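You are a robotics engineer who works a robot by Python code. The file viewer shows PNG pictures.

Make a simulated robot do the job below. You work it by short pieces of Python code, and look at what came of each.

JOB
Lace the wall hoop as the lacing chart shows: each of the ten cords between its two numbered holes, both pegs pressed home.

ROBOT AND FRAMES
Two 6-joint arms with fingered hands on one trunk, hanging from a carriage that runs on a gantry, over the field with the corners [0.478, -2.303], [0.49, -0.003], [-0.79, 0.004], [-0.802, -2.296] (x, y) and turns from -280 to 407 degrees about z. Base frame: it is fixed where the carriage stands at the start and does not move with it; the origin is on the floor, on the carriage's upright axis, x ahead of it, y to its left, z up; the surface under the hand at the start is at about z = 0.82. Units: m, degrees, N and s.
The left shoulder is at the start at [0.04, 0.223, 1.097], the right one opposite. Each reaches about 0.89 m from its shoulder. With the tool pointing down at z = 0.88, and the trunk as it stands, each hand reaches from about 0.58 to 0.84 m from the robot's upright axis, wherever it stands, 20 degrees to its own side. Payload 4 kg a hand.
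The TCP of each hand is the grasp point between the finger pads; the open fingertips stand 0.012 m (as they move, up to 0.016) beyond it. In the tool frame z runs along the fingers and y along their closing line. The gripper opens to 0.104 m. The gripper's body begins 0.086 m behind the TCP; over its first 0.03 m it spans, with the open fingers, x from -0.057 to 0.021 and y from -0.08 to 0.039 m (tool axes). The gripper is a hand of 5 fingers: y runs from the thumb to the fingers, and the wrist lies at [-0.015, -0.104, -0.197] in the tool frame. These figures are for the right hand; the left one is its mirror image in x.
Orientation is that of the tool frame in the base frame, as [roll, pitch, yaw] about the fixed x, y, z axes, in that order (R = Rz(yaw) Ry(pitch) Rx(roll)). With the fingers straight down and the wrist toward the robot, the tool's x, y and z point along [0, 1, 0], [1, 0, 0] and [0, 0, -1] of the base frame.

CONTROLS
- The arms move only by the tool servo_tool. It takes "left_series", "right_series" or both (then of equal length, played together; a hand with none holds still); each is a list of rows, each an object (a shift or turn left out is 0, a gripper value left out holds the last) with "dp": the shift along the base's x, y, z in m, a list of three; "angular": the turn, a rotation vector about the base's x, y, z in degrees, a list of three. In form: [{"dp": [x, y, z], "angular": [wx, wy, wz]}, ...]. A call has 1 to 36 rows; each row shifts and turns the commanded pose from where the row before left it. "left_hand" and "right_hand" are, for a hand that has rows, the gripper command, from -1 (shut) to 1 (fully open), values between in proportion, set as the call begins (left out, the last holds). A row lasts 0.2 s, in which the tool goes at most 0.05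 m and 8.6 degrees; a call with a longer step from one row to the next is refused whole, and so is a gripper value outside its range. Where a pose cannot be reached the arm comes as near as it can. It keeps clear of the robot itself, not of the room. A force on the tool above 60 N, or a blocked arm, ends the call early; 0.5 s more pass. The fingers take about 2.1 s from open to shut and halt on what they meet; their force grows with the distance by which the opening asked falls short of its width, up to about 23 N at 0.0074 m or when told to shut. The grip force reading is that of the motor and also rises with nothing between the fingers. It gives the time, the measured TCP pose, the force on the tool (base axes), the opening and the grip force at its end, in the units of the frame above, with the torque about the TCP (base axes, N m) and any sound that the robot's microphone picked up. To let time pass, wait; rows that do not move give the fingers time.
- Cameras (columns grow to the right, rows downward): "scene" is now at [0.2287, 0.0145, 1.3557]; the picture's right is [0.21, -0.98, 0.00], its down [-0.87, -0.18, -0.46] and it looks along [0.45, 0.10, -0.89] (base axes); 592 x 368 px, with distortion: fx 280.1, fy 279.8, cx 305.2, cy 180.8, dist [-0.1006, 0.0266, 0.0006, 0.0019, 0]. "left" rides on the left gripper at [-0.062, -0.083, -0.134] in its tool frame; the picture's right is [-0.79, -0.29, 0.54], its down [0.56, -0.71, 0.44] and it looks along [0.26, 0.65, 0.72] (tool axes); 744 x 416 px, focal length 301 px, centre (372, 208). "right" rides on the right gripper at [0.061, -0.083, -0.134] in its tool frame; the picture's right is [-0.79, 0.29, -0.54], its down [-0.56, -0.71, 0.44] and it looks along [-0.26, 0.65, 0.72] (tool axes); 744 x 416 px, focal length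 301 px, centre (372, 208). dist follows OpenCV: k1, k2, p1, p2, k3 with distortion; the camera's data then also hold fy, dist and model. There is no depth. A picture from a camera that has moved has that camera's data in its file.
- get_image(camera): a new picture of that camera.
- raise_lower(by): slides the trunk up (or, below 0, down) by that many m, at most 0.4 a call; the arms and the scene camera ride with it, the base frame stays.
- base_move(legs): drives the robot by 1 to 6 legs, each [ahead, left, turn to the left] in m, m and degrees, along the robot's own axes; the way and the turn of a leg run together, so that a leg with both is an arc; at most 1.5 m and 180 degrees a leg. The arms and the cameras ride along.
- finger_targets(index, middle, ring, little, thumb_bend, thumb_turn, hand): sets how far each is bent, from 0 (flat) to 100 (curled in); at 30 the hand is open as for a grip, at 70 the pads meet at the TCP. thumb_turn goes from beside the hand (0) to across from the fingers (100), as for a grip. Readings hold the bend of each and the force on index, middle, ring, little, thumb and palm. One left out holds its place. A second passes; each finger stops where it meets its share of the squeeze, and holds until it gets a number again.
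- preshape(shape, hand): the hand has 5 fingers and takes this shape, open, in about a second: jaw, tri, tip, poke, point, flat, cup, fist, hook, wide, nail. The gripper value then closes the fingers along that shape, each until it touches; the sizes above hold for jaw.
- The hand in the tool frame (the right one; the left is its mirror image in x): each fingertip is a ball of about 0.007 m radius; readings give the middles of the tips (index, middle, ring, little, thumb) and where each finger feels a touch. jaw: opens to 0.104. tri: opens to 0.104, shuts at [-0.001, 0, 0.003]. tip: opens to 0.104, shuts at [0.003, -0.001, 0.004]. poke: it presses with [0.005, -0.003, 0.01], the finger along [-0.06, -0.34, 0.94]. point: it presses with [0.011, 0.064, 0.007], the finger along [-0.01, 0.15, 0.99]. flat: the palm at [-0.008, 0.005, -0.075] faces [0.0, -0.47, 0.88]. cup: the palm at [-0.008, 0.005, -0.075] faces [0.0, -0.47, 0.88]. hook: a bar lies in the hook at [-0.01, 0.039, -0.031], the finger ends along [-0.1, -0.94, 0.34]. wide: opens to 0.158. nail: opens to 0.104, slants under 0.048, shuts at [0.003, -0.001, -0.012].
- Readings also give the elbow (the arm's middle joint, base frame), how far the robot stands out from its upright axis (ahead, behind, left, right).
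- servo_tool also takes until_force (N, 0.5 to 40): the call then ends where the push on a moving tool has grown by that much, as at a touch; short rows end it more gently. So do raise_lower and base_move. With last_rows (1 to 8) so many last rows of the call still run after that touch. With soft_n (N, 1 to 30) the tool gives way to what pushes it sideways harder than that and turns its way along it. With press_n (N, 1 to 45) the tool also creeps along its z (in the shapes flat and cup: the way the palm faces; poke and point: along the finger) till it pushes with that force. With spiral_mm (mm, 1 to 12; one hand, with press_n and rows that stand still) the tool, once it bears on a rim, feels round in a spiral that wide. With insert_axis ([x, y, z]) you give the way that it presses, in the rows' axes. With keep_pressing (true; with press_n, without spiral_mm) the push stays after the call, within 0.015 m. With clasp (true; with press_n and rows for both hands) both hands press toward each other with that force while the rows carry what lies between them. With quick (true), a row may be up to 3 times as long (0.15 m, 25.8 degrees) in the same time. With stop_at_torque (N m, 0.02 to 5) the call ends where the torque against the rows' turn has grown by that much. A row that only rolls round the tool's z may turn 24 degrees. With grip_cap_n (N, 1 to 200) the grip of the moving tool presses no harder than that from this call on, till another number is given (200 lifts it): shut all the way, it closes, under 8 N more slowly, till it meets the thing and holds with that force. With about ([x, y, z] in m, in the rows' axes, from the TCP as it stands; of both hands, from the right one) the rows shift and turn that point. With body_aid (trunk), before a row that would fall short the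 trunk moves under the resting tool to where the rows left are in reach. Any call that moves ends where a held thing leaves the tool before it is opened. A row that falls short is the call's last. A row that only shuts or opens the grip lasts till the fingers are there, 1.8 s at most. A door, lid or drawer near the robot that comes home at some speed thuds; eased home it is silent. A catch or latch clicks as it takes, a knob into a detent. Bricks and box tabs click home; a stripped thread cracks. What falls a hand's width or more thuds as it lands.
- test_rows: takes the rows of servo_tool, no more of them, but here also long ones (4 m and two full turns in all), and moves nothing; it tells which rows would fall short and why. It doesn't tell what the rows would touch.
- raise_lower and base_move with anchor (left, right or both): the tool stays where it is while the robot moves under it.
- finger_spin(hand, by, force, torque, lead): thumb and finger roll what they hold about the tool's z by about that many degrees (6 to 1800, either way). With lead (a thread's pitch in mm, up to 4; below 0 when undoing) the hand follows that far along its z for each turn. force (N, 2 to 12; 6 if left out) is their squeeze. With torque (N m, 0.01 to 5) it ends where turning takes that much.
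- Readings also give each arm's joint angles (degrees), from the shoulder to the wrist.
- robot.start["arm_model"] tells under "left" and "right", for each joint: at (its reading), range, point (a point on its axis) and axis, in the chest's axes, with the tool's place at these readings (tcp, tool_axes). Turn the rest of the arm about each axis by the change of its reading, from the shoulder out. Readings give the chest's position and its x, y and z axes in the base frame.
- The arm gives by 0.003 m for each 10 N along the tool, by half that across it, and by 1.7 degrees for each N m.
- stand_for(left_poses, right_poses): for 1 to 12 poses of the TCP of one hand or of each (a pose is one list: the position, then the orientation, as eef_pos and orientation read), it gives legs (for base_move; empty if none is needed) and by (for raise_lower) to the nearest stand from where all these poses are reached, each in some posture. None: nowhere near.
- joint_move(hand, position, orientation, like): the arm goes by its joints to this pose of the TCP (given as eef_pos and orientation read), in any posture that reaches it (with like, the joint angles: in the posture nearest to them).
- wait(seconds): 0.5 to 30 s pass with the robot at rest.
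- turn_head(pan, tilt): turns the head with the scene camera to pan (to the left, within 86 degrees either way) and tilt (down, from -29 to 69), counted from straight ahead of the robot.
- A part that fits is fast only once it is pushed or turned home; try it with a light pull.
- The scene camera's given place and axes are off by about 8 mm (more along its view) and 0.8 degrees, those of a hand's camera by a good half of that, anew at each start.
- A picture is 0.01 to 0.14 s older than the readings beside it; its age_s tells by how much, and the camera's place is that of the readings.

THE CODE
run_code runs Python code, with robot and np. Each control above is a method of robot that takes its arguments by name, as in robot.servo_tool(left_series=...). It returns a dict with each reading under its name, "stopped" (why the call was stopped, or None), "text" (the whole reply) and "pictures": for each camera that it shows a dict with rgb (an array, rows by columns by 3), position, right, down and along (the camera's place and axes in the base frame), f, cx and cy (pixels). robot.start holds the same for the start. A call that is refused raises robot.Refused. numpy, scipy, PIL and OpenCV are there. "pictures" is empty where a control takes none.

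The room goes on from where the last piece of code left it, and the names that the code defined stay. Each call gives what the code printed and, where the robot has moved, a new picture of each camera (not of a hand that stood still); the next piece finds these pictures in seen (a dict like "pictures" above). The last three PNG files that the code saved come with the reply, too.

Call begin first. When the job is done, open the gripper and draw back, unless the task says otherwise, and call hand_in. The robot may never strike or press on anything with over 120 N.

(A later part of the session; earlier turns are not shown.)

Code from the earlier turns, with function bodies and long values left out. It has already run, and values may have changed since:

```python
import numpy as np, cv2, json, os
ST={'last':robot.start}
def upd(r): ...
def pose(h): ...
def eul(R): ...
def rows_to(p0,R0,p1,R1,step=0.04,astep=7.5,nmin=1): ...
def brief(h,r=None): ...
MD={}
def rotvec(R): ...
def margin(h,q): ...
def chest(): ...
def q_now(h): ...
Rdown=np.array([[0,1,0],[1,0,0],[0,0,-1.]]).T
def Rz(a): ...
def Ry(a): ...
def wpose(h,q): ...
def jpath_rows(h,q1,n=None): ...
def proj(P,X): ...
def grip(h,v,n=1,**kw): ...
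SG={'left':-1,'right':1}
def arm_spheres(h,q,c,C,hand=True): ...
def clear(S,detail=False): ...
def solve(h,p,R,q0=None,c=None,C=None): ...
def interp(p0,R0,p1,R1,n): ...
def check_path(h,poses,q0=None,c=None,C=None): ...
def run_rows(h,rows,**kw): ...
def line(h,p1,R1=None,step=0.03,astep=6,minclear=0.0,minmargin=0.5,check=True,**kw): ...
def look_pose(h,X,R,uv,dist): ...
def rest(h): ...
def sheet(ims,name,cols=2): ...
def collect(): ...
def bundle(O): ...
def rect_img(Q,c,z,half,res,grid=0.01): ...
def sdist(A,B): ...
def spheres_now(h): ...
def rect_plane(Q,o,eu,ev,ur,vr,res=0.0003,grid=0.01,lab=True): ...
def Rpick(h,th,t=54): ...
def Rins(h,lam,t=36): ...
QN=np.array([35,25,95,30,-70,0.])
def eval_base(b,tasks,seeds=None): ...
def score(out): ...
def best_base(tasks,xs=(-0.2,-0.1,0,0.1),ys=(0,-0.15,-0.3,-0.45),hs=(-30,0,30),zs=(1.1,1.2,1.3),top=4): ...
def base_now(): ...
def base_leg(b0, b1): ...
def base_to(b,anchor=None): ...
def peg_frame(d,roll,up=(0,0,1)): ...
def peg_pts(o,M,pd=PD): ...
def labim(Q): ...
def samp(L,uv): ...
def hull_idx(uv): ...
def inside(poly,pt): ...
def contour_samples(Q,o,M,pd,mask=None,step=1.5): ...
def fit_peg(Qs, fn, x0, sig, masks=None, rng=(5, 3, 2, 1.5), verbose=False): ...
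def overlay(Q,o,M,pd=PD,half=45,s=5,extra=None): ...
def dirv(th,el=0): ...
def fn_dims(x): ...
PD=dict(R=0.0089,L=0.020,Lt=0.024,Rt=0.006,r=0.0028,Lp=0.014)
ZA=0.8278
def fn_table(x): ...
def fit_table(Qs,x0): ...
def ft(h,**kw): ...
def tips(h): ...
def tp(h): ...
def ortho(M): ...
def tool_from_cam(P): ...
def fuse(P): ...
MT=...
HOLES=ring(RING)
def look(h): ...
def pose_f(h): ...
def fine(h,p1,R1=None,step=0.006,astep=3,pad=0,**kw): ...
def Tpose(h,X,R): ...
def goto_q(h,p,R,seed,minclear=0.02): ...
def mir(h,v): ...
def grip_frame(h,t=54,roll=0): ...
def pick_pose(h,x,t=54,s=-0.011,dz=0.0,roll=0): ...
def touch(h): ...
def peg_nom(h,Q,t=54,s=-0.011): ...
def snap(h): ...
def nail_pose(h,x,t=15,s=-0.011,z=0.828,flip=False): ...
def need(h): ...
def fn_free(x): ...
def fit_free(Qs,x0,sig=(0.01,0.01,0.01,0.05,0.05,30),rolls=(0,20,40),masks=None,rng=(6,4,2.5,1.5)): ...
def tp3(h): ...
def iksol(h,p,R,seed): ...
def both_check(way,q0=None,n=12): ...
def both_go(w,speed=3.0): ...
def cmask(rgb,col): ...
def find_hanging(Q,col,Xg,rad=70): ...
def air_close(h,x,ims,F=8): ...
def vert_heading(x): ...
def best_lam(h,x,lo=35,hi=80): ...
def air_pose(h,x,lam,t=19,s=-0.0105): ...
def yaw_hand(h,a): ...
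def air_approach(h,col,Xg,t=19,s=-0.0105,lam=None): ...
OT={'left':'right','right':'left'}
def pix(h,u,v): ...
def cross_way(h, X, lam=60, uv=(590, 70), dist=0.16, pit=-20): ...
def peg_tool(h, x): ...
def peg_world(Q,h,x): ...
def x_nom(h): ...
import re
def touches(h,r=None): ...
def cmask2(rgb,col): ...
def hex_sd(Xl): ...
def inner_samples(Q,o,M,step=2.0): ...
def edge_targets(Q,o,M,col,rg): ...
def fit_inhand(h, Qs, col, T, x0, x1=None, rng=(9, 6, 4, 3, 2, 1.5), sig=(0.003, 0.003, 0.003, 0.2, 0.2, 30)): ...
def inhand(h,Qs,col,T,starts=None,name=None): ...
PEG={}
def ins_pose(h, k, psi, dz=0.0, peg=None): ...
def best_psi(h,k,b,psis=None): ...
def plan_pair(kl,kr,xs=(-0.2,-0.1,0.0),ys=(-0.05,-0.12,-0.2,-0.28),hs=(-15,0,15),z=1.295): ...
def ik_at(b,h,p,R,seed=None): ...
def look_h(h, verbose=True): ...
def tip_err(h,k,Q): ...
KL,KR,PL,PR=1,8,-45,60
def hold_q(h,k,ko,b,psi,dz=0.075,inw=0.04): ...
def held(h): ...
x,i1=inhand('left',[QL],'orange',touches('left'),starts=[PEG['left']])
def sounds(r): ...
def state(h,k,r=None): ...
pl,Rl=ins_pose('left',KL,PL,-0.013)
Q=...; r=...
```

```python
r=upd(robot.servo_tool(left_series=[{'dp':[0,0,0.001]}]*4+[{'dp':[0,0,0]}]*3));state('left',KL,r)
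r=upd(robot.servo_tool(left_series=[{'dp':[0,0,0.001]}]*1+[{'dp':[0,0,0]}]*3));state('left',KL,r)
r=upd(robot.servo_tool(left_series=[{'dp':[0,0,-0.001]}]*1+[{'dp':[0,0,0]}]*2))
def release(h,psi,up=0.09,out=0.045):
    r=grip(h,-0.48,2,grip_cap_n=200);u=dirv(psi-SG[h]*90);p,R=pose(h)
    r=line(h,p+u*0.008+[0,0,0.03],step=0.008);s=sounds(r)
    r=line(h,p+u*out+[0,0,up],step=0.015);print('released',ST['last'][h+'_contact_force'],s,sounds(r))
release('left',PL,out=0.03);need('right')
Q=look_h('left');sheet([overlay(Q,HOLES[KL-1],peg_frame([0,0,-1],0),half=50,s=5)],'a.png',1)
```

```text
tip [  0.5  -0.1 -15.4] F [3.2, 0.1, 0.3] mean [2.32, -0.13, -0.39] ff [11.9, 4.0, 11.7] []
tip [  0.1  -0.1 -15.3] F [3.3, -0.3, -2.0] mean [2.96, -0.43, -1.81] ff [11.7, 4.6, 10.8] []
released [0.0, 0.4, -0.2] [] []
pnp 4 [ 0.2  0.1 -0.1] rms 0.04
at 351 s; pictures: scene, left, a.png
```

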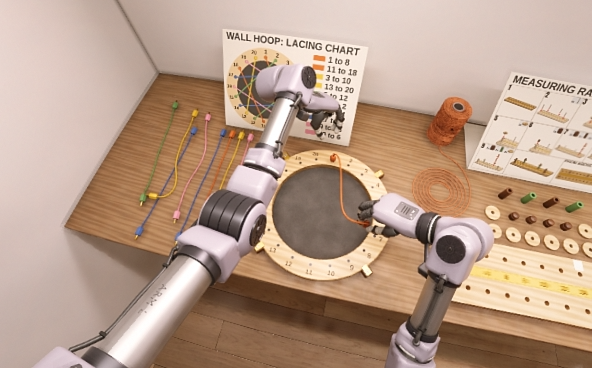

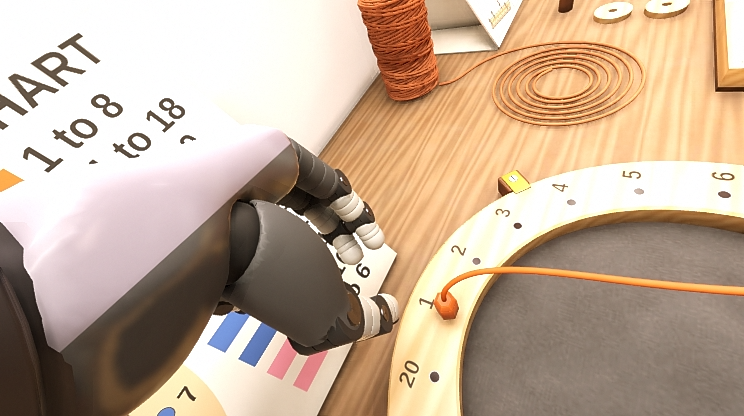

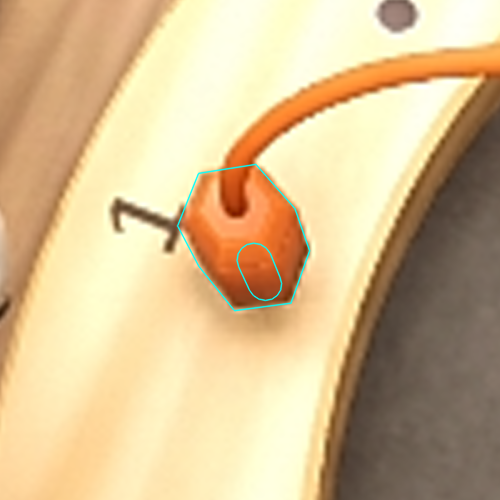

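```python
Z0={'dp':[0,0,0]}
def refit(h,col,Q,w=0.5):
    x,i1=inhand(h,[Q],col,touches(h),starts=[PEG[h]])
    a,b_=[(lambda o,M:o+M[:,2]*PD['Lp'])(*peg_tool(h,v)) for v in(PEG[h],x)];d=np.linalg.norm(a-b_)
    if d<0.003: PEG[h]=PEG[h]*(1-w)+x*w
    else: print('refit differs by',round(d*1000,1))
    return i1,d
def enter(h,k,psi,col,do_refit=True):
    p,R=ins_pose(h,k,psi,0.012);p0,_=pose(h)
    if p0[2]>p[2]+0.01: line(h,p+[0,0,0.025],R,step=0.015,astep=4)
    fine(h,p,R,step=0.01,pad=2);need(h);Q=look_h(h);ims=[]
    if do_refit:
        ims,d=refit(h,col,Q)
        if d>0.003: sheet(ims,'a.png',1);raise Exception('peg moved in the hand')
    for it in range(3):
        fine(h,*ins_pose(h,k,psi,0.003),step=0.004,pad=2);Q,e=state(h,k)
        if np.hypot(e[0],e[1])<0.8: break
    z=e[2]/1000
    r=run_rows(h,[{'dp':[0,0,-(z+0.0035)/6]}]*6+[Z0]*3);Q,e=state(h,k,r)
    if r[h+'_mean force'][2]>2.2:
        run_rows(h,[{'dp':[0,0,0.003]}]*3+[Z0]);ims.append(overlay(Q,*peg_world(Q,h,PEG[h]),half=50,s=4));sheet(ims,'a.png',2);raise Exception('on the rim')
    return ims
def press(h,k,Fg=14):
    r=run_rows(h,[{'dp':[0,0,-0.0015]}]*4+[Z0]*3);Q,e=state(h,k,r)
    if r[h+'_mean force'][2]>6: raise Exception('stiff early')
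    grip(h,-1,3,grip_cap_n=Fg);snapped=False
    for it in range(12):
        F=np.array(r[h+'_mean force']);lat=np.clip(F[:2]*0.00012,-0.0004,0.0004)*(np.abs(F[:2])>1)
        r=run_rows(h,[{'dp':[lat[0],lat[1],-0.002 if it<3 else -0.0013]}]+[Z0]*3);print('F',r[h+'_mean force'],r.get('heard'),end=' | ')
        if 'snap' in str(r.get('heard')): snapped=True;break
        if r[h+'_mean force'][2]>17 or not held(h): break
    print();Q,e=state(h,k,r)
    if not snapped: raise Exception('no snap')
    for it in range(5):
        Fz=r[h+'_mean force'][2]
        if Fz<-1.0: break
        r=run_rows(h,[{'dp':[0,0,min(0.003,max(0.0008,(Fz+1.5)*0.0004))]}]+[Z0]*3)
    print('pull',r[h+'_mean force'],r.get('heard'))
p,R=pose('left');line('left',p+[-0.08,0.10,0.03])
ims=enter('right',KR,PR,'orange');press('right',KR);release('right',PR)
Q=look_h('right');sheet(ims+[overlay(Q,HOLES[KR-1],peg_frame([0,0,-1],0),half=50,s=4)],'a.png',2)
```

```text
pnp 15 [-0.7  1.5  1. ] rms 0.05
right mid [-4.9  0.9  5.9] tilt [-12.2  -4.2] roll 52 off [] score [37.5] tip [-10.2  -0.9  30.3] next [38] touch [ 0.6 -0.1 -0.3]
tip [17.8 11.4 54.1] F [-1.0, 0.4, 0.8] mean None ff [3.7, 5.4, 7.9] 
tip [17.7 11.4 54.1] F [-0.4, 0.5, -0.1] mean None ff [3.6, 5.4, 8.0] 
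tip [17.7 11.4 54.2] F [-0.6, -0.3, -0.1] mean None ff [3.6, 5.4, 7.8] 
tip [18.3 11.2 -1.7] F [-0.8, 0.0, 5.1] mean [-0.77, -0.1, 4.78] ff [4.2, 6.4, 8.7] []
Traceback (most recent call last):
  File "code69", line 41, in <module>
    ims=enter('right',KR,PR,'orange');press('right',KR);release('right',PR)
  File "code69", line 22, in enter
    run_rows(h,[{'dp':[0,0,0.003]}]*3+[Z0]);ims.append(overlay(Q,*peg_world(Q,h,PEG[h]),half=50,s=4));sheet(ims,'a.png',2);raise Exception('on the rim')
                                                                                                                           ^^^^^^^^^^^^^^^^^^^^^^^^^^^^^
Exception: on the rim
at 358 s; pictures: scene, right, left, a.png
```

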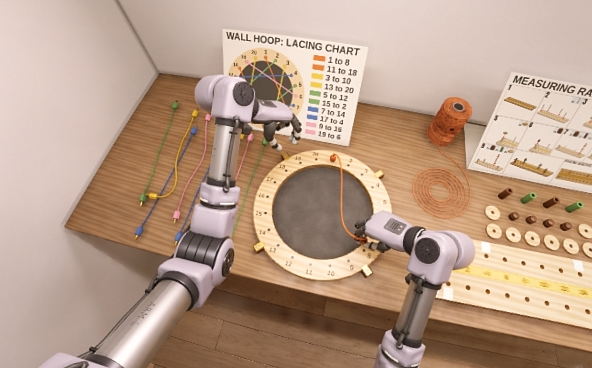

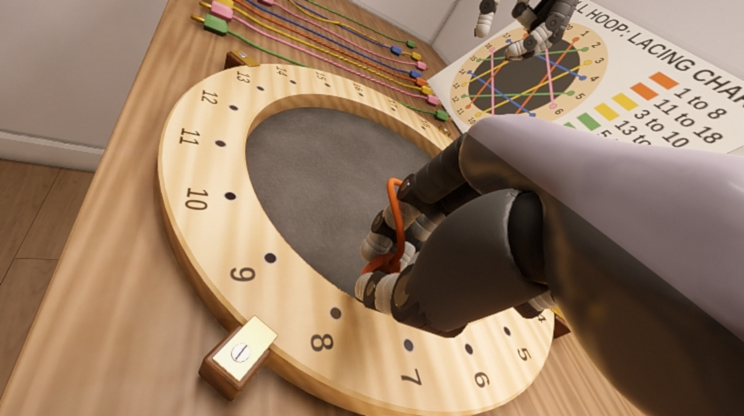

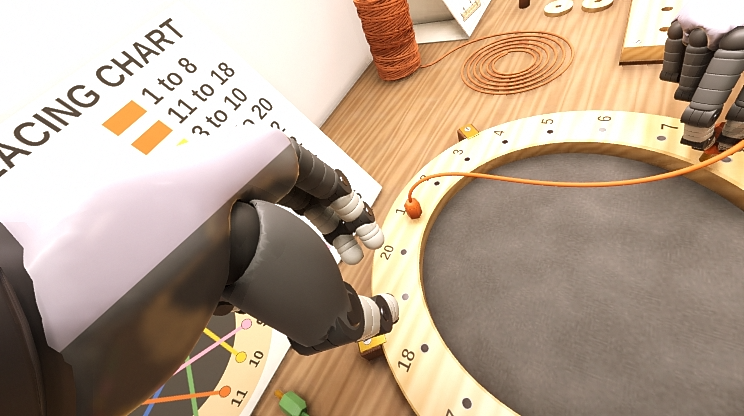

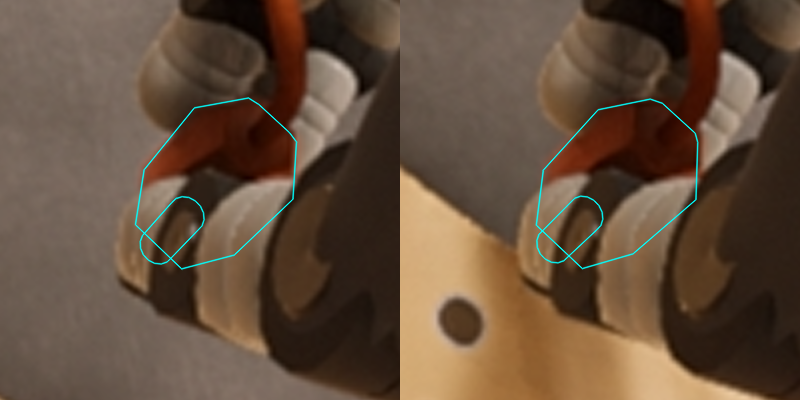

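```python
brief('right');tp3('right')
p0,R0=pose('right');p,R=ins_pose('right',KR,PR,0.012);print(p,eul(R),check_path('right',interp(p0,R0,p,R,5)))
print(robot.test_rows(right_series=rows_to(p0,R0,p,R,0.01,3))['text'])
for ps in(45,75,90):
    p,R=ins_pose('right',KR,ps,0.012);print(ps,check_path('right',interp(p0,R0,p,R,5)),robot.test_rows(right_series=rows_to(p0,R0,p,R,0.01,3))['text'].split('\n')[0])
```

```text
right t 357.7 pos [0.4283, -0.2829, 0.8803] ori [169.0, -7.8, 151.4] F [-0.8, -0.9, 0.3] w 0.0087 gf 8.1 J [4.2, -10.3, 0.0, 116.3, 34.6, -98.6, -46.6] stop None
right w 0.0087 ff [3.7, 6.0, 8.3] gf 8.1 tips [[5.8, 9.8, 2.2], [-10.0, 13.8, 3.9], [-0.4, -11.1, 3.9]] ['right_touch: [[0.0029, 0.0062, 0.0022], [-0.0074, 0.0082, 0.0038], -, -, [-0.0016, -0.0063, 0.0022]]']
[ 0.4135 -0.291   0.8864] [175.62570720908667, -10.149751610385517, 150.77229897489778] {'q': array([   5.8893,  -12.8856,  117.4787,   28.4739, -106.8615,  -44.6615]), 'margin': np.float64(8.1), 'clear': np.float64(0.083), 'jump': np.float64(1.8), 'err': np.float64(0.0)}
right hand would fall short: row 3 (row 3: the arm would meet the robot's body; short by 0.006 m and 2.0 degrees; another posture of the arm reaches the last pose; with body_aid the robot looks for a place from which the rows are in reach)
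right fingertips at the last pose, as now bent (base frame): [[0.413, -0.28, 0.884], [0.429, -0.285, 0.88], [0.443, -0.318, 0.944], [0.456, -0.329, 0.946], [0.408, -0.301, 0.881]]
45 {'q': array([  1.3029, -17.9191, 121.4843,  18.2022, -99.4308, -38.3693]), 'margin': np.float64(5.1), 'clear': np.float64(0.083), 'jump': np.float64(3.4), 'err': np.float64(0.0)} every row is in reach
75 {'q': array([  10.7683,  -10.419 ,  112.0558,   35.5372, -114.3606,  -52.7056]), 'margin': np.float64(0.6), 'clear': np.float64(0.083), 'jump': np.float64(3.4), 'err': np.float64(0.0)} every row is in reach
90 {'q': array([  15.6908,  -10.2309,  105.5962,   38.6843, -122.1739,  -62.5001]), 'margin': np.float64(-7.2), 'clear': np.float64(0.083), 'jump': np.float64(4.9), 'err': np.float64(0.0)} right hand would fall short: row 9 (row 9: joint 5 at its end (1 is at the shoulder); short by 0.003 m and 3.0 degrees; another posture of the arm reaches the last pose; with body_aid the robot looks for a place from which the rows are in reach)
at 358 s; pictures: scene
```

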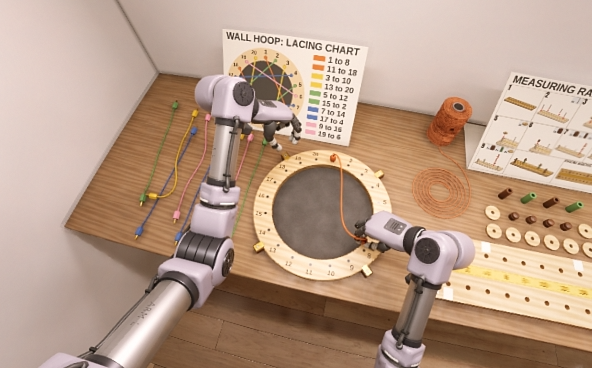

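```python
def arrived(h,p,R,tol=0.004,atol=2.5):
    p1,R1=pose(h);e=np.linalg.norm(p1-p);a=np.degrees(np.linalg.norm(rotvec(R1@R.T)))
    if e>tol or a>atol: raise Exception('%s fell short by %.1f mm %.1f deg'%(h,e*1000,a))
_line=line;_fine=fine
def line(h,p1,R1=None,**kw):
    R1=pose(h)[1] if R1 is None else R1;r=_line(h,p1,R1,**kw)
    if not r['stopped']: arrived(h,np.array(p1),R1,0.006,3)
    elif 'until_force' not in kw: raise Exception('stopped')
    return r
def fine(h,p1,R1=None,**kw):
    R1=pose_f(h)[1] if R1 is None else R1;r=_fine(h,p1,R1,**kw)
    if not r['stopped']: arrived(h,np.array(p1),R1)
    elif 'until_force' not in kw: raise Exception('stopped')
    return r
def score(out):
    return min(-100 if e>1e-3 else min(m,q[2]-25,abs(q[4])-12 if q[4]<0 else -50,q[4]+105,cl*400,35) for q,e,m,cl in out)
p,R=pose('right');line('right',p+[0,0,0.03],step=0.01)
p,R=pose('left');line('left',p+[-0.02,0.0,0.04])
for b in((-0.18,-0.12,0,1.295),(-0.15,-0.08,0,1.295),(-0.15,-0.15,0,1.295)): print(b,best_psi('right',8,b),eval_base(b,[('right',)+ins_pose('right',8,45,0)])[0][0])
base_to([-0.17,-0.12,0],anchor='right');need('right');brief('right');brief('left')
```

```text
(-0.18, -0.12, 0, 1.295) (np.float64(21.959439790128698), np.int64(30)) [ 28.9989   1.9943  81.9075  36.5685 -85.6699 -36.9449]
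(-0.15, -0.08, 0, 1.295) (np.float64(24.27569356286773), np.int64(30)) [ 23.8614   8.2908  89.373   42.7878 -87.4809 -35.4642]
(-0.15, -0.15, 0, 1.295) (np.float64(17.70550032769583), np.int64(45)) [ 23.7163  -2.3867  90.2013  32.0922 -87.9925 -35.014 ]
base [-0.1704 -0.1217 -0.1261  1.2941]
right t 364.1 pos [0.4289, -0.2852, 0.9095] ori [169.1, -7.8, 151.2] F [0.0, 0.6, -0.2] w 0.0087 gf 8.0 J [33.2, 5.0, 0.0, 80.3, 49.0, -91.2, -48.6] stop None
left t 364.1 pos [0.4236, 0.0346, 1.0194] ori [178.5, 14.1, 44.6] F [1.1, -0.3, 0.2] w 0.0281 gf 0.0 J [39.9, 1.0, 0.0, 91.5, 37.9, -105.9, -21.6] stop None
at 364 s; pictures: scene, right, left
```

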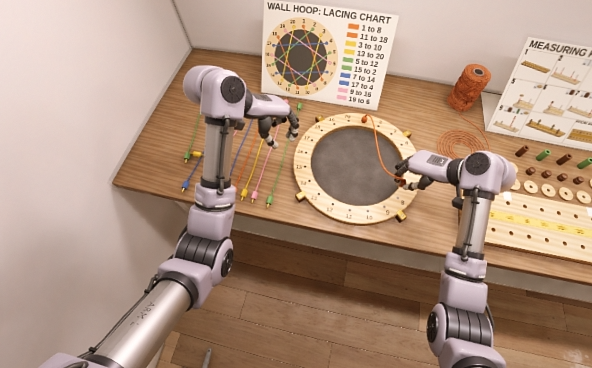

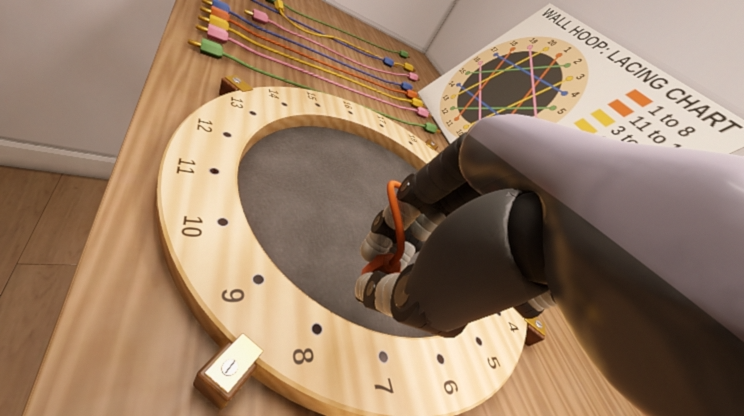

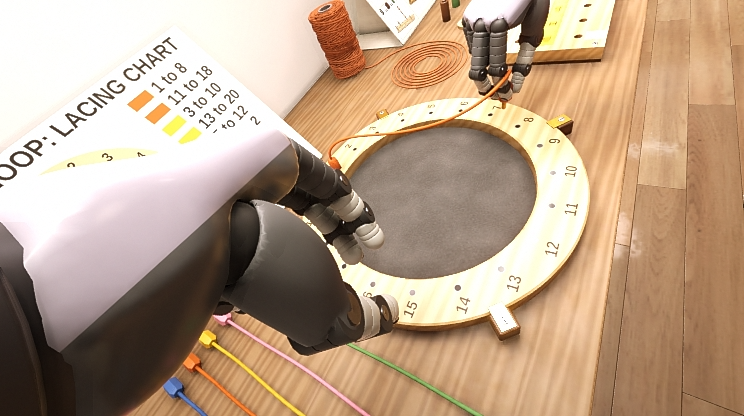

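```python
def viewer(o,X,zmin=0.935,prefer=None):
    best=[];So=spheres_now(OT[o]);c,C=chest()
    for yaw in(15,30,45,60,75):
        for pit in(0,-15,-30):
            for uv in((600,70),(620,140),(640,220),(520,90)):
                for dist in(0.19,0.23,0.28):
                    R=Rz(SG[o]*yaw)@Ry(pit)@Rdown;p=look_pose(o,X,R,pix(o,*uv),dist)
                    if p[2]<zmin: continue
                    d=p+R@MT[o][0]-X;el=np.degrees(np.arcsin(d[2]/np.linalg.norm(d)));hd=np.degrees(np.arctan2(d[1],d[0]))
                    cost=el*0.5+dist*150+(abs((hd-prefer+180)%360-180)*0.3 if prefer is not None else 0)
                    best.append((cost,p,R,el,hd,dist))
    best.sort(key=lambda a:a[0])
    for cost,p,R,el,hd,dist in best[:120]:
        q,e=solve(o,p,R,QN)
        if e>1e-3 or margin(o,q)<3 or q[4]<-95 or q[4]>-10 or q[2]<20: continue
        S=arm_spheres(o,q,c,C)
        if sdist(S,So)<0.045 or clear(S)<0.04 or both_check([{o:q}],n=8)[0][0]<0.03: continue
        print('viewer',p,round(el),round(hd),dist);return q
    raise Exception('no view')
PR=30
line('right',*ins_pose('right',KR,PR,0.02),step=0.008,astep=4)
q=viewer('left',HOLES[KR-1]+[0,0,0.04],prefer=PR+90+10);both_go({'left':q});rest('left')
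Qs=[look_h('right'),look_h('left')]
PEG['right'],i1=inhand('right',Qs,'orange',touches('right'),starts=[PEG['right']+np.r_[0,0,0,a,0,r_] for a in(0,-0.07) for r_ in(0,10)]);sheet(i1,'a.png',2)
```

```text
viewer [ 0.4861 -0.1123  0.9396] 29 108 0.28
pnp 12 [-0.   0.4  0.6] rms 0.03
pnp 8 [ 0.6 -0.2 -0. ] rms 0.06
right mid [-4.8  1.   4.7] tilt [-6.5 -5.1] roll 48 off [-0.1 -0.1  0.1] score [37.  59.8] tip [-7.6 -1.2 29.4] next [97, 97, 96, 96] touch [ 0.9 -0.1 -1. ]
at 370 s; pictures: scene, right, left, a.png
```

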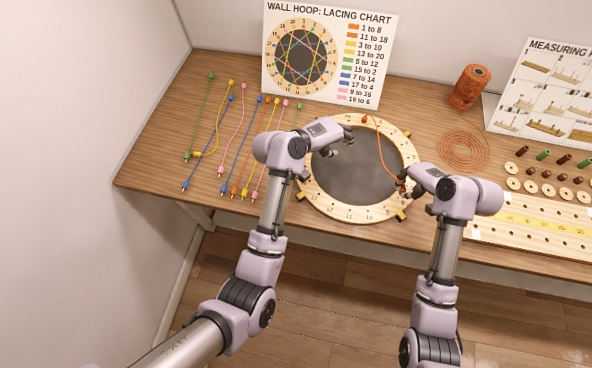

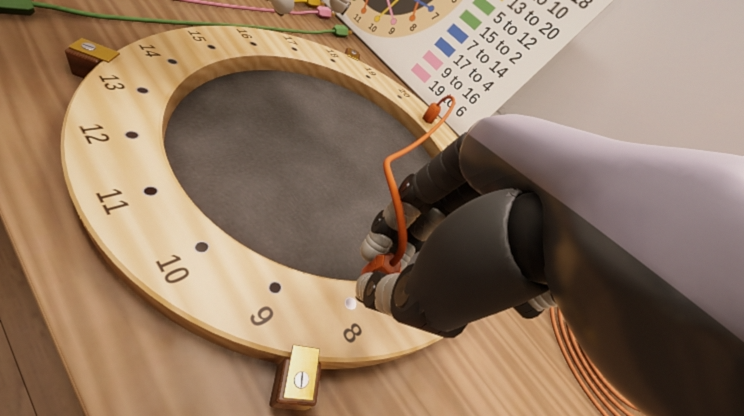

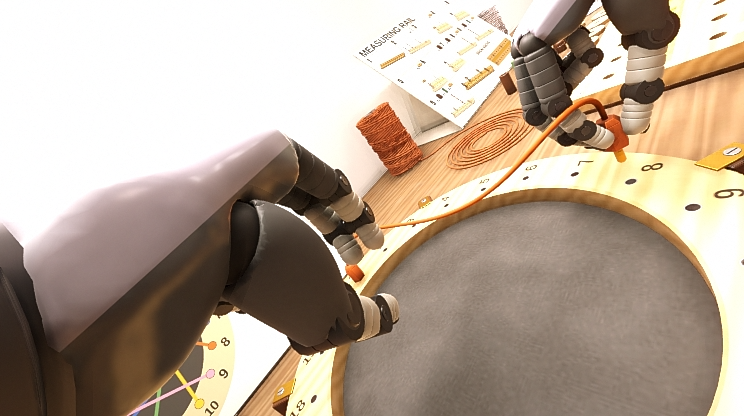

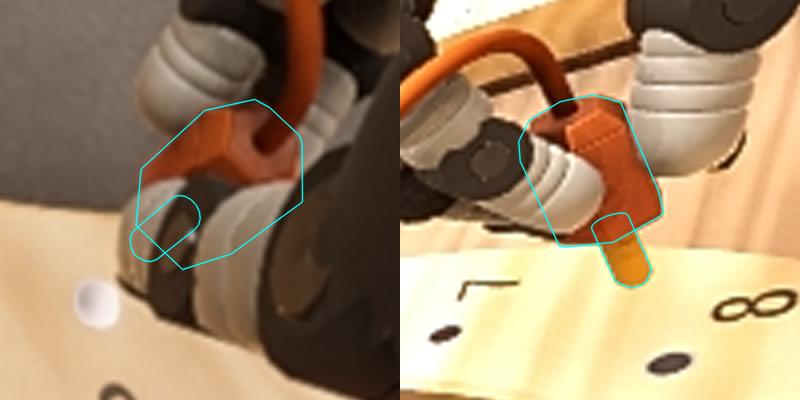

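```python
def moved(h,col,Q):
    x,sc,_=fit_inhand(h,[Q],col,touches(h),PEG[h],rng=(3,2,1.5),sig=(0.001,0.001,0.0006,0.04,0.04,10))
    a,b_=[(lambda o,M:o+M[:,2]*PD['Lp'])(*peg_tool(h,v)) for v in(PEG[h],x)];print('own-view tip change',((b_-a)*1000).round(1),sc);return x[:6],np.linalg.norm(a-b_)
def enter(h,k,psi,col,off=(0,0)):
    off=np.r_[off,0]
    p,R=ins_pose(h,k,psi,0.012);p0,_=pose(h)
    if p0[2]>p[2]+0.02: line(h,p+[0,0,0.02],R,step=0.015,astep=4)
    fine(h,p+off,R,step=0.01,pad=2);need(h);Q=look_h(h)
    x,d=moved(h,col,Q);ims=[overlay(Q,*peg_world(Q,h,PEG[h]),half=50,s=4)]
    if d>0.0022: sheet(ims,'a.png',1);raise Exception('peg moved in the hand')
    PEG[h]=(PEG[h]+x)/2
    for it in range(4):
        p,R=ins_pose(h,k,psi,0.003);fine(h,p+off,R,step=0.004,pad=2);Q,e=state(h,k);e[:2]-=off[:2]*1000
        if np.hypot(e[0],e[1])<0.8: break
    assert np.hypot(e[0],e[1])<1.2 and 0<e[2]<6,e
    z=e[2]/1000
    r=run_rows(h,[{'dp':[0,0,-(z+0.0035)/6]}]*6+[Z0]*3);Q,e=state(h,k,r)
    if r[h+'_mean force'][2]>2.2:
        run_rows(h,[{'dp':[0,0,0.003]}]*3+[Z0]);ims.append(overlay(Q,*peg_world(Q,h,PEG[h]),half=50,s=4));sheet(ims,'a.png',2);raise Exception('on the rim')
    return ims
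def seat_view(h,k):
    Q=look_h(h,False);return overlay(Q,HOLES[k-1],peg_frame([0,0,-1],0),half=50,s=4)
ims=enter('right',KR,PR,'orange');press('right',KR);release('right',PR)
sheet(ims+[seat_view('right',KR),seat_view('left',KR)],'a.png',3)
```

```text
pnp 12 [-0.1  0.8 -0.1] rms 0.04
own-view tip change [-0.5  0.   0.3] [40.4]
tip [0.1 0.6 2.8] F [0.4, 0.2, -0.4] mean None ff [3.5, 5.9, 8.0] 
tip [ 0.2  0.3 -3.2] F [0.2, -0.7, 0.4] mean [-0.25, -0.23, 0.48] ff [3.3, 6.0, 8.2] []
tip [ 0.2  0.1 -8.7] F [0.0, -0.1, 3.0] mean [0.0, 0.36, 3.08] ff [3.7, 6.0, 8.3] []
F [-1.36, 0.59, 4.22] None | F [-1.72, 0.29, 6.33] None | F [-0.99, -0.15, 6.38] None | F [-1.9, 0.07, 6.14] snap | 
tip [  0.6   0.  -14.3] F [-1.9, 1.0, 5.4] mean [-1.9, 0.07, 6.14] ff [6.3, 8.4, 14.7] ['heard: snap']
pull [0.39, -0.13, -1.9] None
released [-0.2, -0.1, -0.6] [] []
at 385 s; pictures: scene, right, a.png
```

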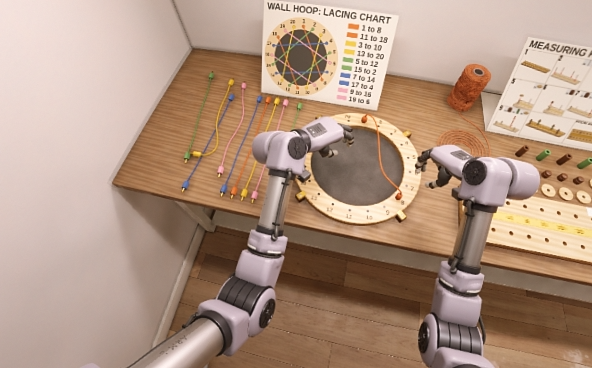

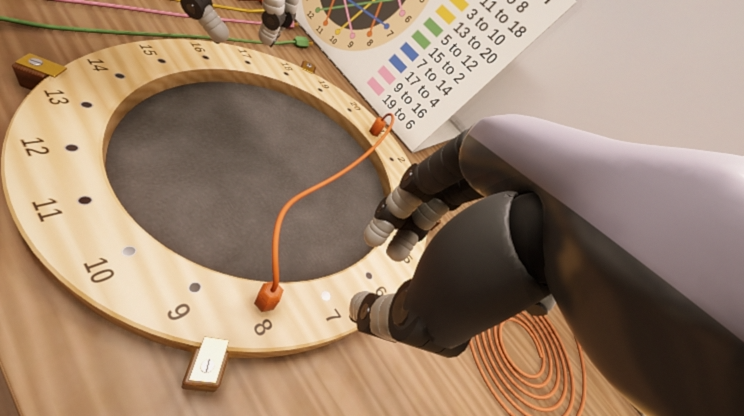

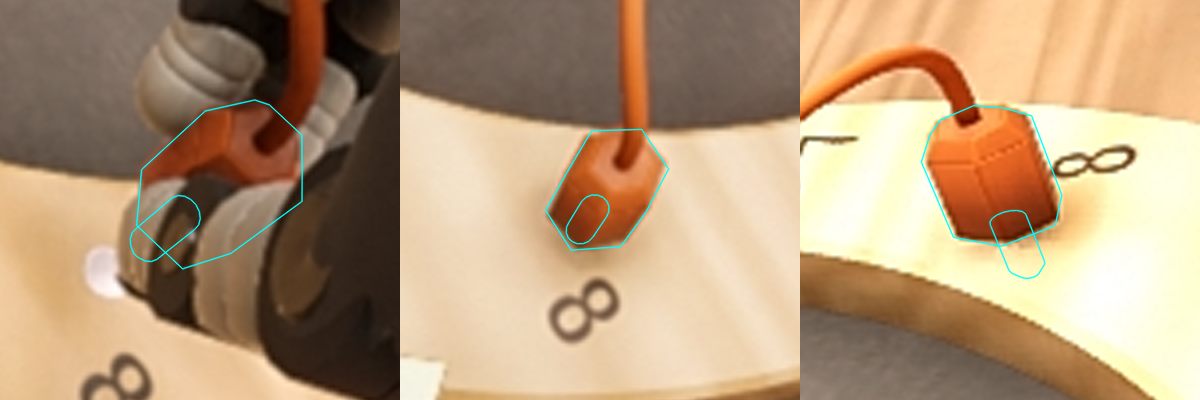

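```python
B0=[-0.18,-0.13,0,1.295]
def up_clear(h,z=1.0):
    p,R=pose(h)
    if p[2]<z-0.01:
        for pit in(0,-10,-20):
            hd=np.degrees(np.arctan2(R[1,1],R[0,1]));R1=Rz(hd)@Ry(pit)@Rz(-hd)@R;p1=np.array([p[0],p[1],z])
            ck=check_path(h,interp(p,R,p1,R1,4))
            if ck['margin']>2 and ck['err']<1e-3 and ck['q'][4]>-97: return line(h,p1,R1,step=0.025)
        raise Exception('cannot rise')
QPR=np.array([25,15,105,40,-70,-15.]);QPL=np.array([30,10,95,25,-75,-15.])
def survey(X,half=0.08,res=0.00025,d=0.25,uv=(500,280),yaw=0):
    R=Rz(yaw)@Rdown;goto_q('left',look_pose('left',list(X)+[0.828],R,uv,d),R,QN);rest('left')
    Q=look('left');sheet([rect_img(Q,X,ZA,half,res,grid=0.02)],'a.png',1);return Q
up_clear('left');up_clear('right');print(wpose('right',QPR)[0],wpose('left',QPL)[0])
both_go({'left':QPL,'right':QPR});base_to(B0)
upd(robot.preshape(shape='tip',hand='left'));grip('left',-0.62,1);tp('left')
Q=survey([0.37,0.2],0.1,0.0003,0.27)
```

```text
Traceback (most recent call last):
  File "code74", line 15, in <module>
    up_clear('left');up_clear('right');print(wpose('right',QPR)[0],wpose('left',QPL)[0])
    ~~~~~~~~^^^^^^^^
  File "code74", line 9, in up_clear
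    if ck['margin']>2 and ck['err']<1e-3 and ck['q'][4]>-97: return line(h,p1,R1,step=0.025)
                                                                    ~~~~^^^^^^^^^^^^^^^^^^^^
  File "code71", line 8, in line
    if not r['stopped']: arrived(h,np.array(p1),R1,0.006,3)
                         ~~~~~~~^^^^^^^^^^^^^^^^^^^^^^^^^^^
  File "code71", line 4, in arrived
    if e>tol or a>atol: raise Exception('%s fell short by %.1f mm %.1f deg'%(h,e*1000,a))
                        ^^^^^^^^^^^^^^^^^^^^^^^^^^^^^^^^^^^^^^^^^^^^^^^^^^^^^^^^^^^^^^^^^
Exception: left fell short by 53.7 mm 0.0 deg
at 386 s; pictures: scene
```

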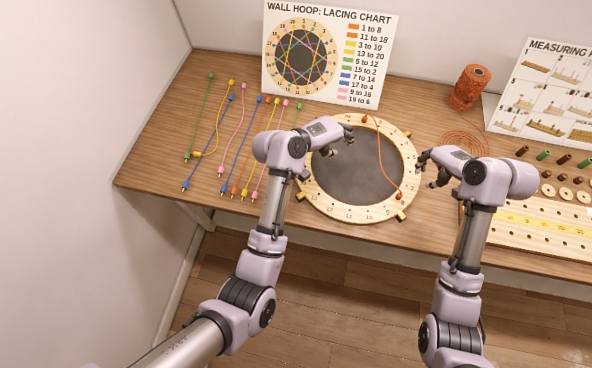

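```python
brief('left');print(ST['last']['text'][:300]);print(ST['last']['text'][-400:])
print(robot.test_rows(left_series=[{'dp':[0,0,0.02]}]*3)['text'].split('\n')[0])
print(robot.test_rows(left_series=[{'dp':[0,0.02,0.02]}]*3)['text'].split('\n')[0])
print(robot.test_rows(left_series=jpath_rows('left',QPL))['text'].split('\n')[0])
```

```text
left t 385.6 pos [0.4851, -0.1048, 0.9463] ori [151.5, 1.0, 44.1] F [-0.2, 0.3, 0.2] w 0.0281 gf 0.0 J [28.0, -15.0, 0.0, 85.1, 30.8, -64.6, -44.7] stop None
t: 385.6
left_eef_pos: [0.4851, -0.1048, 0.9463]
left_orientation: [151.5, 1.0, 44.1]
left_contact_force: [-0.2, 0.3, 0.2]
left_moment: [0.02, -0.02, 0.03]
left_grip_width: 0.0281
left_gripper_force: 0.0
left_shape: tri
left_bend: [60.0, 60.0, 95.0, 96.0, 59.0, 100.0]
left_finger forces: [0.0, 0.1, 
28.2, -88.2, -20.3]
right_elbow: [0.0638, -0.3662, 1.0076]
left joints allow a turn about the tool's z of: [90.0, 0.0]
trunk travel left (down, up): [-0.548, 0.252]
robot x, y, heading: [-0.168, -0.1211, -0.1]
stands out: [0.695, 0.094, 0.291, 0.346]
chest position: [-0.1704, -0.1216, 1.2941]
chest axes: [[1.0, -0.0022, 0.0001], [0.0022, 1.0, 0.0], [-0.0001, 0.0, 1.0]]
head pan, tilt: [11.9, 62.6]
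left hand would fall short: row 1, 2, 3 (row 1: the arm would meet the robot's body; short by 0.02 m and 0.0 degrees; another posture of the arm reaches the last pose; with body_aid the robot looks for a place from which the rows are in reach)
every row is in reach
every row is in reach
at 386 s; pictures: scene
```

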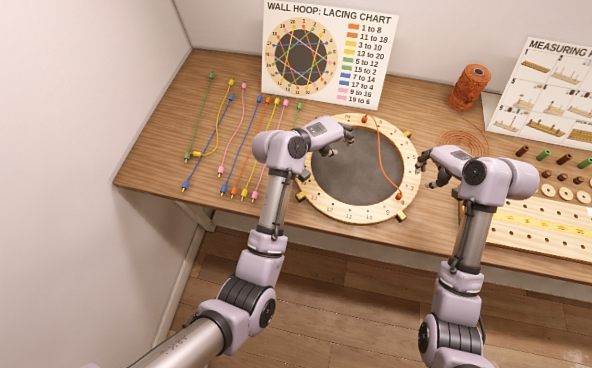

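```python
def margin(h,q):
    g=MD[h]['rng'];return min(np.minimum(q-g[:,0],g[:,1]-q).min(),q[1]+10+0.17*max(q[0],0))
def score(out):
    return min(-100 if e>1e-3 else min(m,q[2]-25,abs(q[4])-12 if q[4]<0 else -50,cl*400,35) for q,e,m,cl in out)
def jmin_z(h,q1):
    q0=q_now(h);return min(wpose(h,q0+(np.array(q1)-q0)*t)[0][2] for t in np.linspace(0,1,12))
print(wpose('right',QPR)[0],wpose('left',QPL)[0],jmin_z('left',QPL),jmin_z('right',QPR))
both_go({'left':QPL,'right':QPR});base_to(B0)
upd(robot.preshape(shape='tip',hand='left'));grip('left',-0.62,1);tp('left')
Q=survey([0.37,0.2],0.1,0.0003,0.27)
```

```text
[ 0.4643 -0.3763  1.0306] [0.4845 0.1574 0.9913] 0.9454629745566467 0.9502208130254083
base [-0.1808 -0.1307 -0.0229  1.2945]
[71.0, 94.0, 96.0, 97.0, 63.0, 100.0] (array([-0.0065,  0.0083,  0.002 ]), array([ 0.0001, -0.0114,  0.0015])) w 0.017 ff [0.0, 0.0, 0.0, 0.1, 0.0, 0.0] gf 0.1
at 394 s; pictures: scene, right, left, a.png
```

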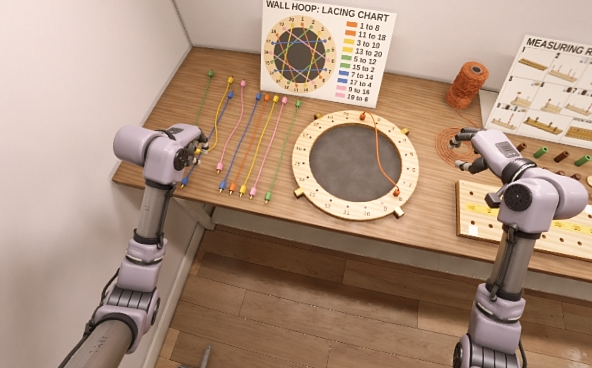

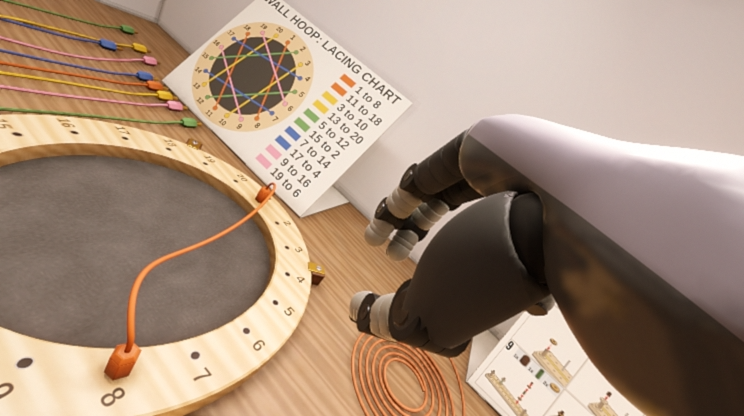

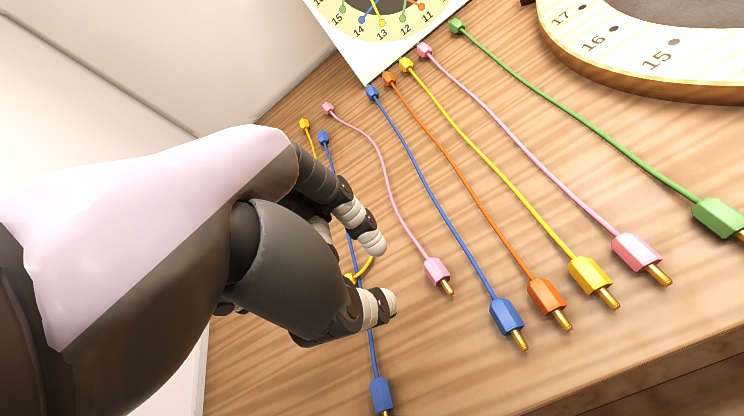

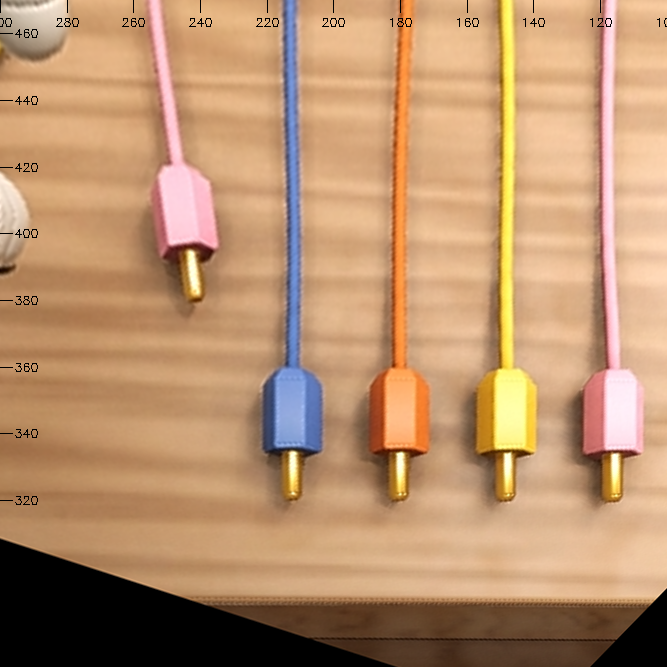

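```python
xA=fit_table([Q],[0.334,0.180,180])
def line_pose(h,x,i,b,t=3,s=-0.011,z=0.828,flip=True):
    g=(i-b)/np.linalg.norm(i-b);t=np.radians(t)
    n=mir(h,[-np.sin(t),0,np.cos(t)]);n-=g*(n@g);n/=np.linalg.norm(n)
    D=dirv(x[2]+(180 if flip else 0));G=np.cross([0,0,1.],D)*SG[h];N=np.array([0,0,-1.])
    R=np.array([G,N,np.cross(G,N)]).T@np.array([g,n,np.cross(g,n)])
    return np.array([x[0],x[1],z])+dirv(x[2])*s-R@((i+b)/2),R
grip('left',-0.6,3);tp('left')
i_,b_=np.array([-0.0071,0.0163,0.0037]),np.array([0.0,-0.0183,0.0026])
p,R=line_pose('left',xA,i_,b_,z=0.8295)
goto_q('left',p+[0,0,0.05],R,[28,20,70,55,-90,-85],0.01)
fine('left',p+[0,0,0.018],R,step=0.012,pad=1)
fine('left',p,R,step=0.002,until_force=3.0);tp('left');print(touch('left'),pose_f('left')[0]-p)
for v,dy in((-0.45,0),(-0.25,0.002),(-0.05,0.003),(0.15,0.003),(0.32,0.003)):
    r=upd(robot.servo_tool(left_series=[{'dp':[0,dy/2,0]}]*2,left_hand=v));print(r['left_grip_width'],r['left_finger forces'],r['left_contact_force'])
p,R=pose('left');line('left',p+[0,0,0.05],step=0.015)
upd(robot.preshape(shape='nail',hand='left'));grip('left',-0.48,3);tp('left')
Q=survey([0.37,0.2],0.1,0.0003,0.27)
```

```text
peg [  0.3341   0.1803 179.3045] 94 0.07 0.96
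[63.0, 93.0, 95.0, 96.0, 64.0, 100.0] (array([-0.0071,  0.0155,  0.0042]), array([ 0.001 , -0.0182,  0.0038])) w 0.0182 ff [0.1, 0.0, 0.0, 0.1, 0.0, 0.1] gf 0.0
[63.0, 93.0, 95.0, 96.0, 64.0, 100.0] (array([-0.0071,  0.0155,  0.0042]), array([ 0.001 , -0.0182,  0.0038])) w 0.0182 ff [0.1, 0.1, 0.0, 0.0, 0.1, 0.0] gf 0.1
[] [ 0.0012 -0.0009  0.0008]
0.0268 [0.1, 0.0, 0.1, 0.0, 0.0, 0.0] [-0.1, 0.4, -0.6]
0.0368 [0.0, 0.0, 0.0, 0.0, 0.1, 0.0] [0.4, 0.5, 0.1]
0.0468 [0.1, 0.1, 0.1, 0.2, 0.1, 0.1] [0.0, 0.2, 0.1]
0.0604 [0.1, 0.0, 0.1, 0.0, 0.0, 0.0] [0.8, -0.1, 0.4]
0.071 [0.0, 0.0, 0.1, 0.0, 0.1, 0.1] [-0.1, 0.6, 0.6]
[71.0, 93.0, 95.0, 96.0, 50.0, 100.0] (array([-0.0079,  0.0181, -0.0126]), array([-0.0011, -0.0218, -0.0134])) w 0.0275 ff [0.0, 0.0, 0.0, 0.1, 0.0, 0.0] gf 0.2
at 417 s; pictures: scene, left, a.png
```

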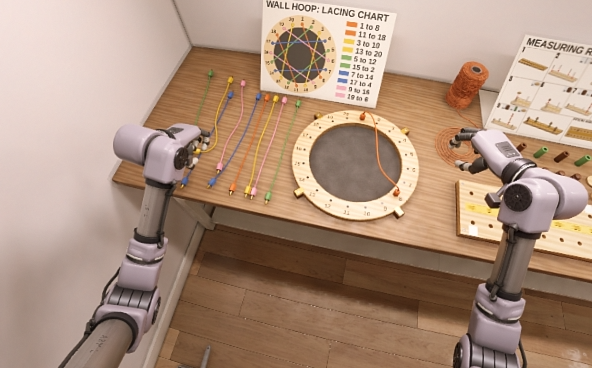

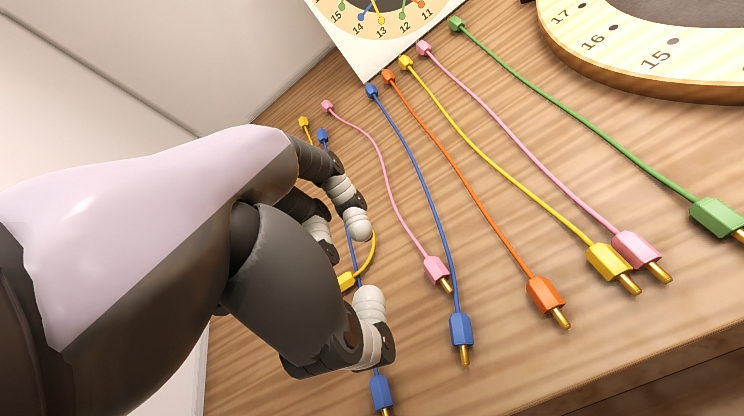

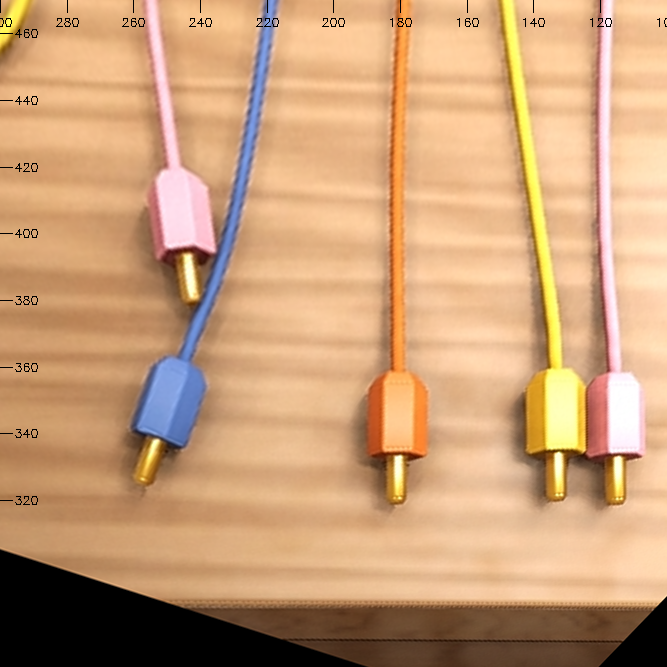

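```python
def nail_pick(x,flip=True,t=3,seed=(28,20,70,55,-90,-85),v=-0.48):
    h='left';p,R=nail_pose(h,x,t=t,flip=flip)
    goto_q(h,p+[0,0,0.05],R,seed,0.005)
    fine(h,p+[0,0,0.016],R,step=0.012,pad=1)
    fine(h,p+[0,0,-0.003],R,step=0.002,until_force=2.5);e=(pose_f(h)[0]-p)*1000;print('down',e.round(1),touch(h))
    if e[2]>2.0:
        fine(h,p+[0,0,-0.003],R,step=0.001,until_force=2.5);e=(pose_f(h)[0]-p)*1000;print('down',e.round(1),touch(h))
        assert e[2]<2.0,'stopped high'
    grip(h,-1,6,grip_cap_n=5,press_n=3);tp(h)
    p1,_=pose_f(h);u=-dirv(x[2]);_fine(h,p1+u*0.003+[0,0,0.025],step=0.006,pad=3);tp(h);print(touch(h));need(h)
    Q=look(h);o,M,_=fn_table(x);return overlay(Q,o+Q['tp']-p1,M,half=45,s=3)
RHL=Rz(-62)@Ry(-55)@Rdown;PHL=np.array([0.49,-0.15,1.31])
def lift_near(y,yB=None,xB=0.71):
    yB=y if yB is None else yB;dx=xB-0.71
    line('left',[0.40+dx/2,y,0.96],Rz(-55)@Ry(-10)@Rdown,step=0.015,astep=4);need('left')
    line('left',[0.50+dx,(y+yB)/2,1.10],Rz(-40)@Ry(-35)@Rdown,step=0.015,astep=4);need('left')
    line('left',[0.54+dx/2,yB,1.22],Rz(-40)@Ry(-50)@Rdown,step=0.012,astep=4);need('left')
    line('left',[0.53,yB-0.02,1.31],Rz(-40)@Ry(-55)@Rdown,step=0.015,astep=4);need('left')
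def to_hang():
    line('left',PHL,RHL,step=0.018,astep=4);need('left')
def ready(h,X):
    upd(robot.preshape(shape='tri',hand=h));grip(h,-0.25,2,grip_cap_n=200);lam=-SG[h]*58
    goto_q(h,np.array(X)+dirv(lam)*0.08+[0,0,-0.005],Rins(h,lam,19),[52,-5,60,28,-78,-15])
def settle(h,col,Xg):
    prev=None
    for it in range(8):
        upd(robot.wait(seconds=0.7));Q=look(h);m=cmask(Q['rgb'],col);u=proj(Q,Xg)[0].astype(int)
        m=m[max(0,u[1]-70):u[1]+70,max(0,u[0]-70):u[0]+70]
        if prev is not None and prev.shape==m.shape and (prev!=m).sum()<0.08*m.sum()+20: return Q
        prev=m
    print('still swinging?');return Q
def air_grab(h,col,Xg,t=19,s=-0.0105):
    Xg=np.array(Xg,float)
    for it in range(2):
        Q=settle(h,col,Xg);x,info=find_hanging(Q,col,Xg);lam,e=best_lam(h,x,44,70);print('seen',x,info['med'],info['inl'],lam,round(e))
        if abs(e)<7 or it==1 or info['med']>0.15: break
        try: yaw_hand(OT[h],float(np.clip(e,-14,14)));upd(robot.wait(seconds=2))
        except Exception as ex: print('no yaw',ex);break
    x,ims,info,e=air_approach(h,col,x[:3]+[0,0,0.011],t,s,lam=lam)
    grip(h,-0.55,1);grip(h,-1,8,grip_cap_n=8);tp3(h);Q=look(h);ims.append(overlay(Q,*fn_free(x),half=45,s=3))
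    return ims
def good_tri(h):
    r=ST['last'];ff=r[h+'_finger forces'];T=np.array(r[h+'_fingertips'])
    return ff[4]>4 and ff[0]>1.5 and T[0,1]-T[4,1]>0.0195
xA=fit_table([Q],[0.333,0.181,180]);COL='orange'
ims=[nail_pick(xA)];lift_near(0.18);to_hang();ready('right',[0.505,-0.14,0.97])
ims+=air_grab('right',COL,[0.505,-0.14,0.97]);sheet(ims,'a.png',5);print(good_tri('right'))
```

```text
peg [  0.3333   0.181  178.5722] 93 0.18 0.92
STOPPED stopped in row 9 (left hand): the force on the tool changed by as much as was asked; the commanded pose now lies on the row's line, as far along as the tool got
down [0.2 0.5 0.3] ['left_touch: [-, -, -, -, [-0.0056, -0.0171, -0.0053]]']
[74.0, 100.0, 100.0, 100.0, 50.0, 100.0] (array([-0.0068,  0.0106, -0.0122]), array([-0.0013, -0.017 , -0.0143])) w 0.0138 ff [4.5, 0.0, 0.1, 0.0, 5.7, 0.0] gf 5.0
[74.0, 100.0, 100.0, 100.0, 50.0, 100.0] (array([-0.0068,  0.0106, -0.0122]), array([-0.0013, -0.017 , -0.0143])) w 0.0131 ff [4.1, 0.0, 0.0, 0.1, 4.0, 0.0] gf 5.0
['left_touch: [[-0.0059, 0.0073, -0.0128], -, -, -, [-0.0016, -0.0109, -0.0132]]']
seen [ 0.5072 -0.1356  0.9617 -0.0481 -0.0394 50.5789] 0.06 1.0 -51.0 0
far [ 0.5072 -0.1356  0.9617 -0.0467 -0.0388 -9.3233] 0.03 1.0 lam -51.0 (-51.0, -0.31751488464338706)
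mid [ 0.5078 -0.1362  0.9612 -0.0514 -0.0485 -9.9576] 0.02 1.0
near [  0.5082  -0.137    0.9618  -0.0439  -0.0512 -10.4382] 0.03 1.0 err [-0.4219 -1.2642  0.4256]
right w 0.0073 ff [1.0, 4.3, 4.3] gf 7.6 tips [[5.7, 7.0, 2.2], [-9.3, 10.7, 2.7], [-0.2, -6.0, 2.2]] ['right_touch: [[0.0015, 0.0051, 0.0022], [-0.0089, 0.0092, 0.0042], -, -, [-0.0004, -0.0035, 0.0023]]']
False
at 459 s; pictures: scene, right, left, a.png
```

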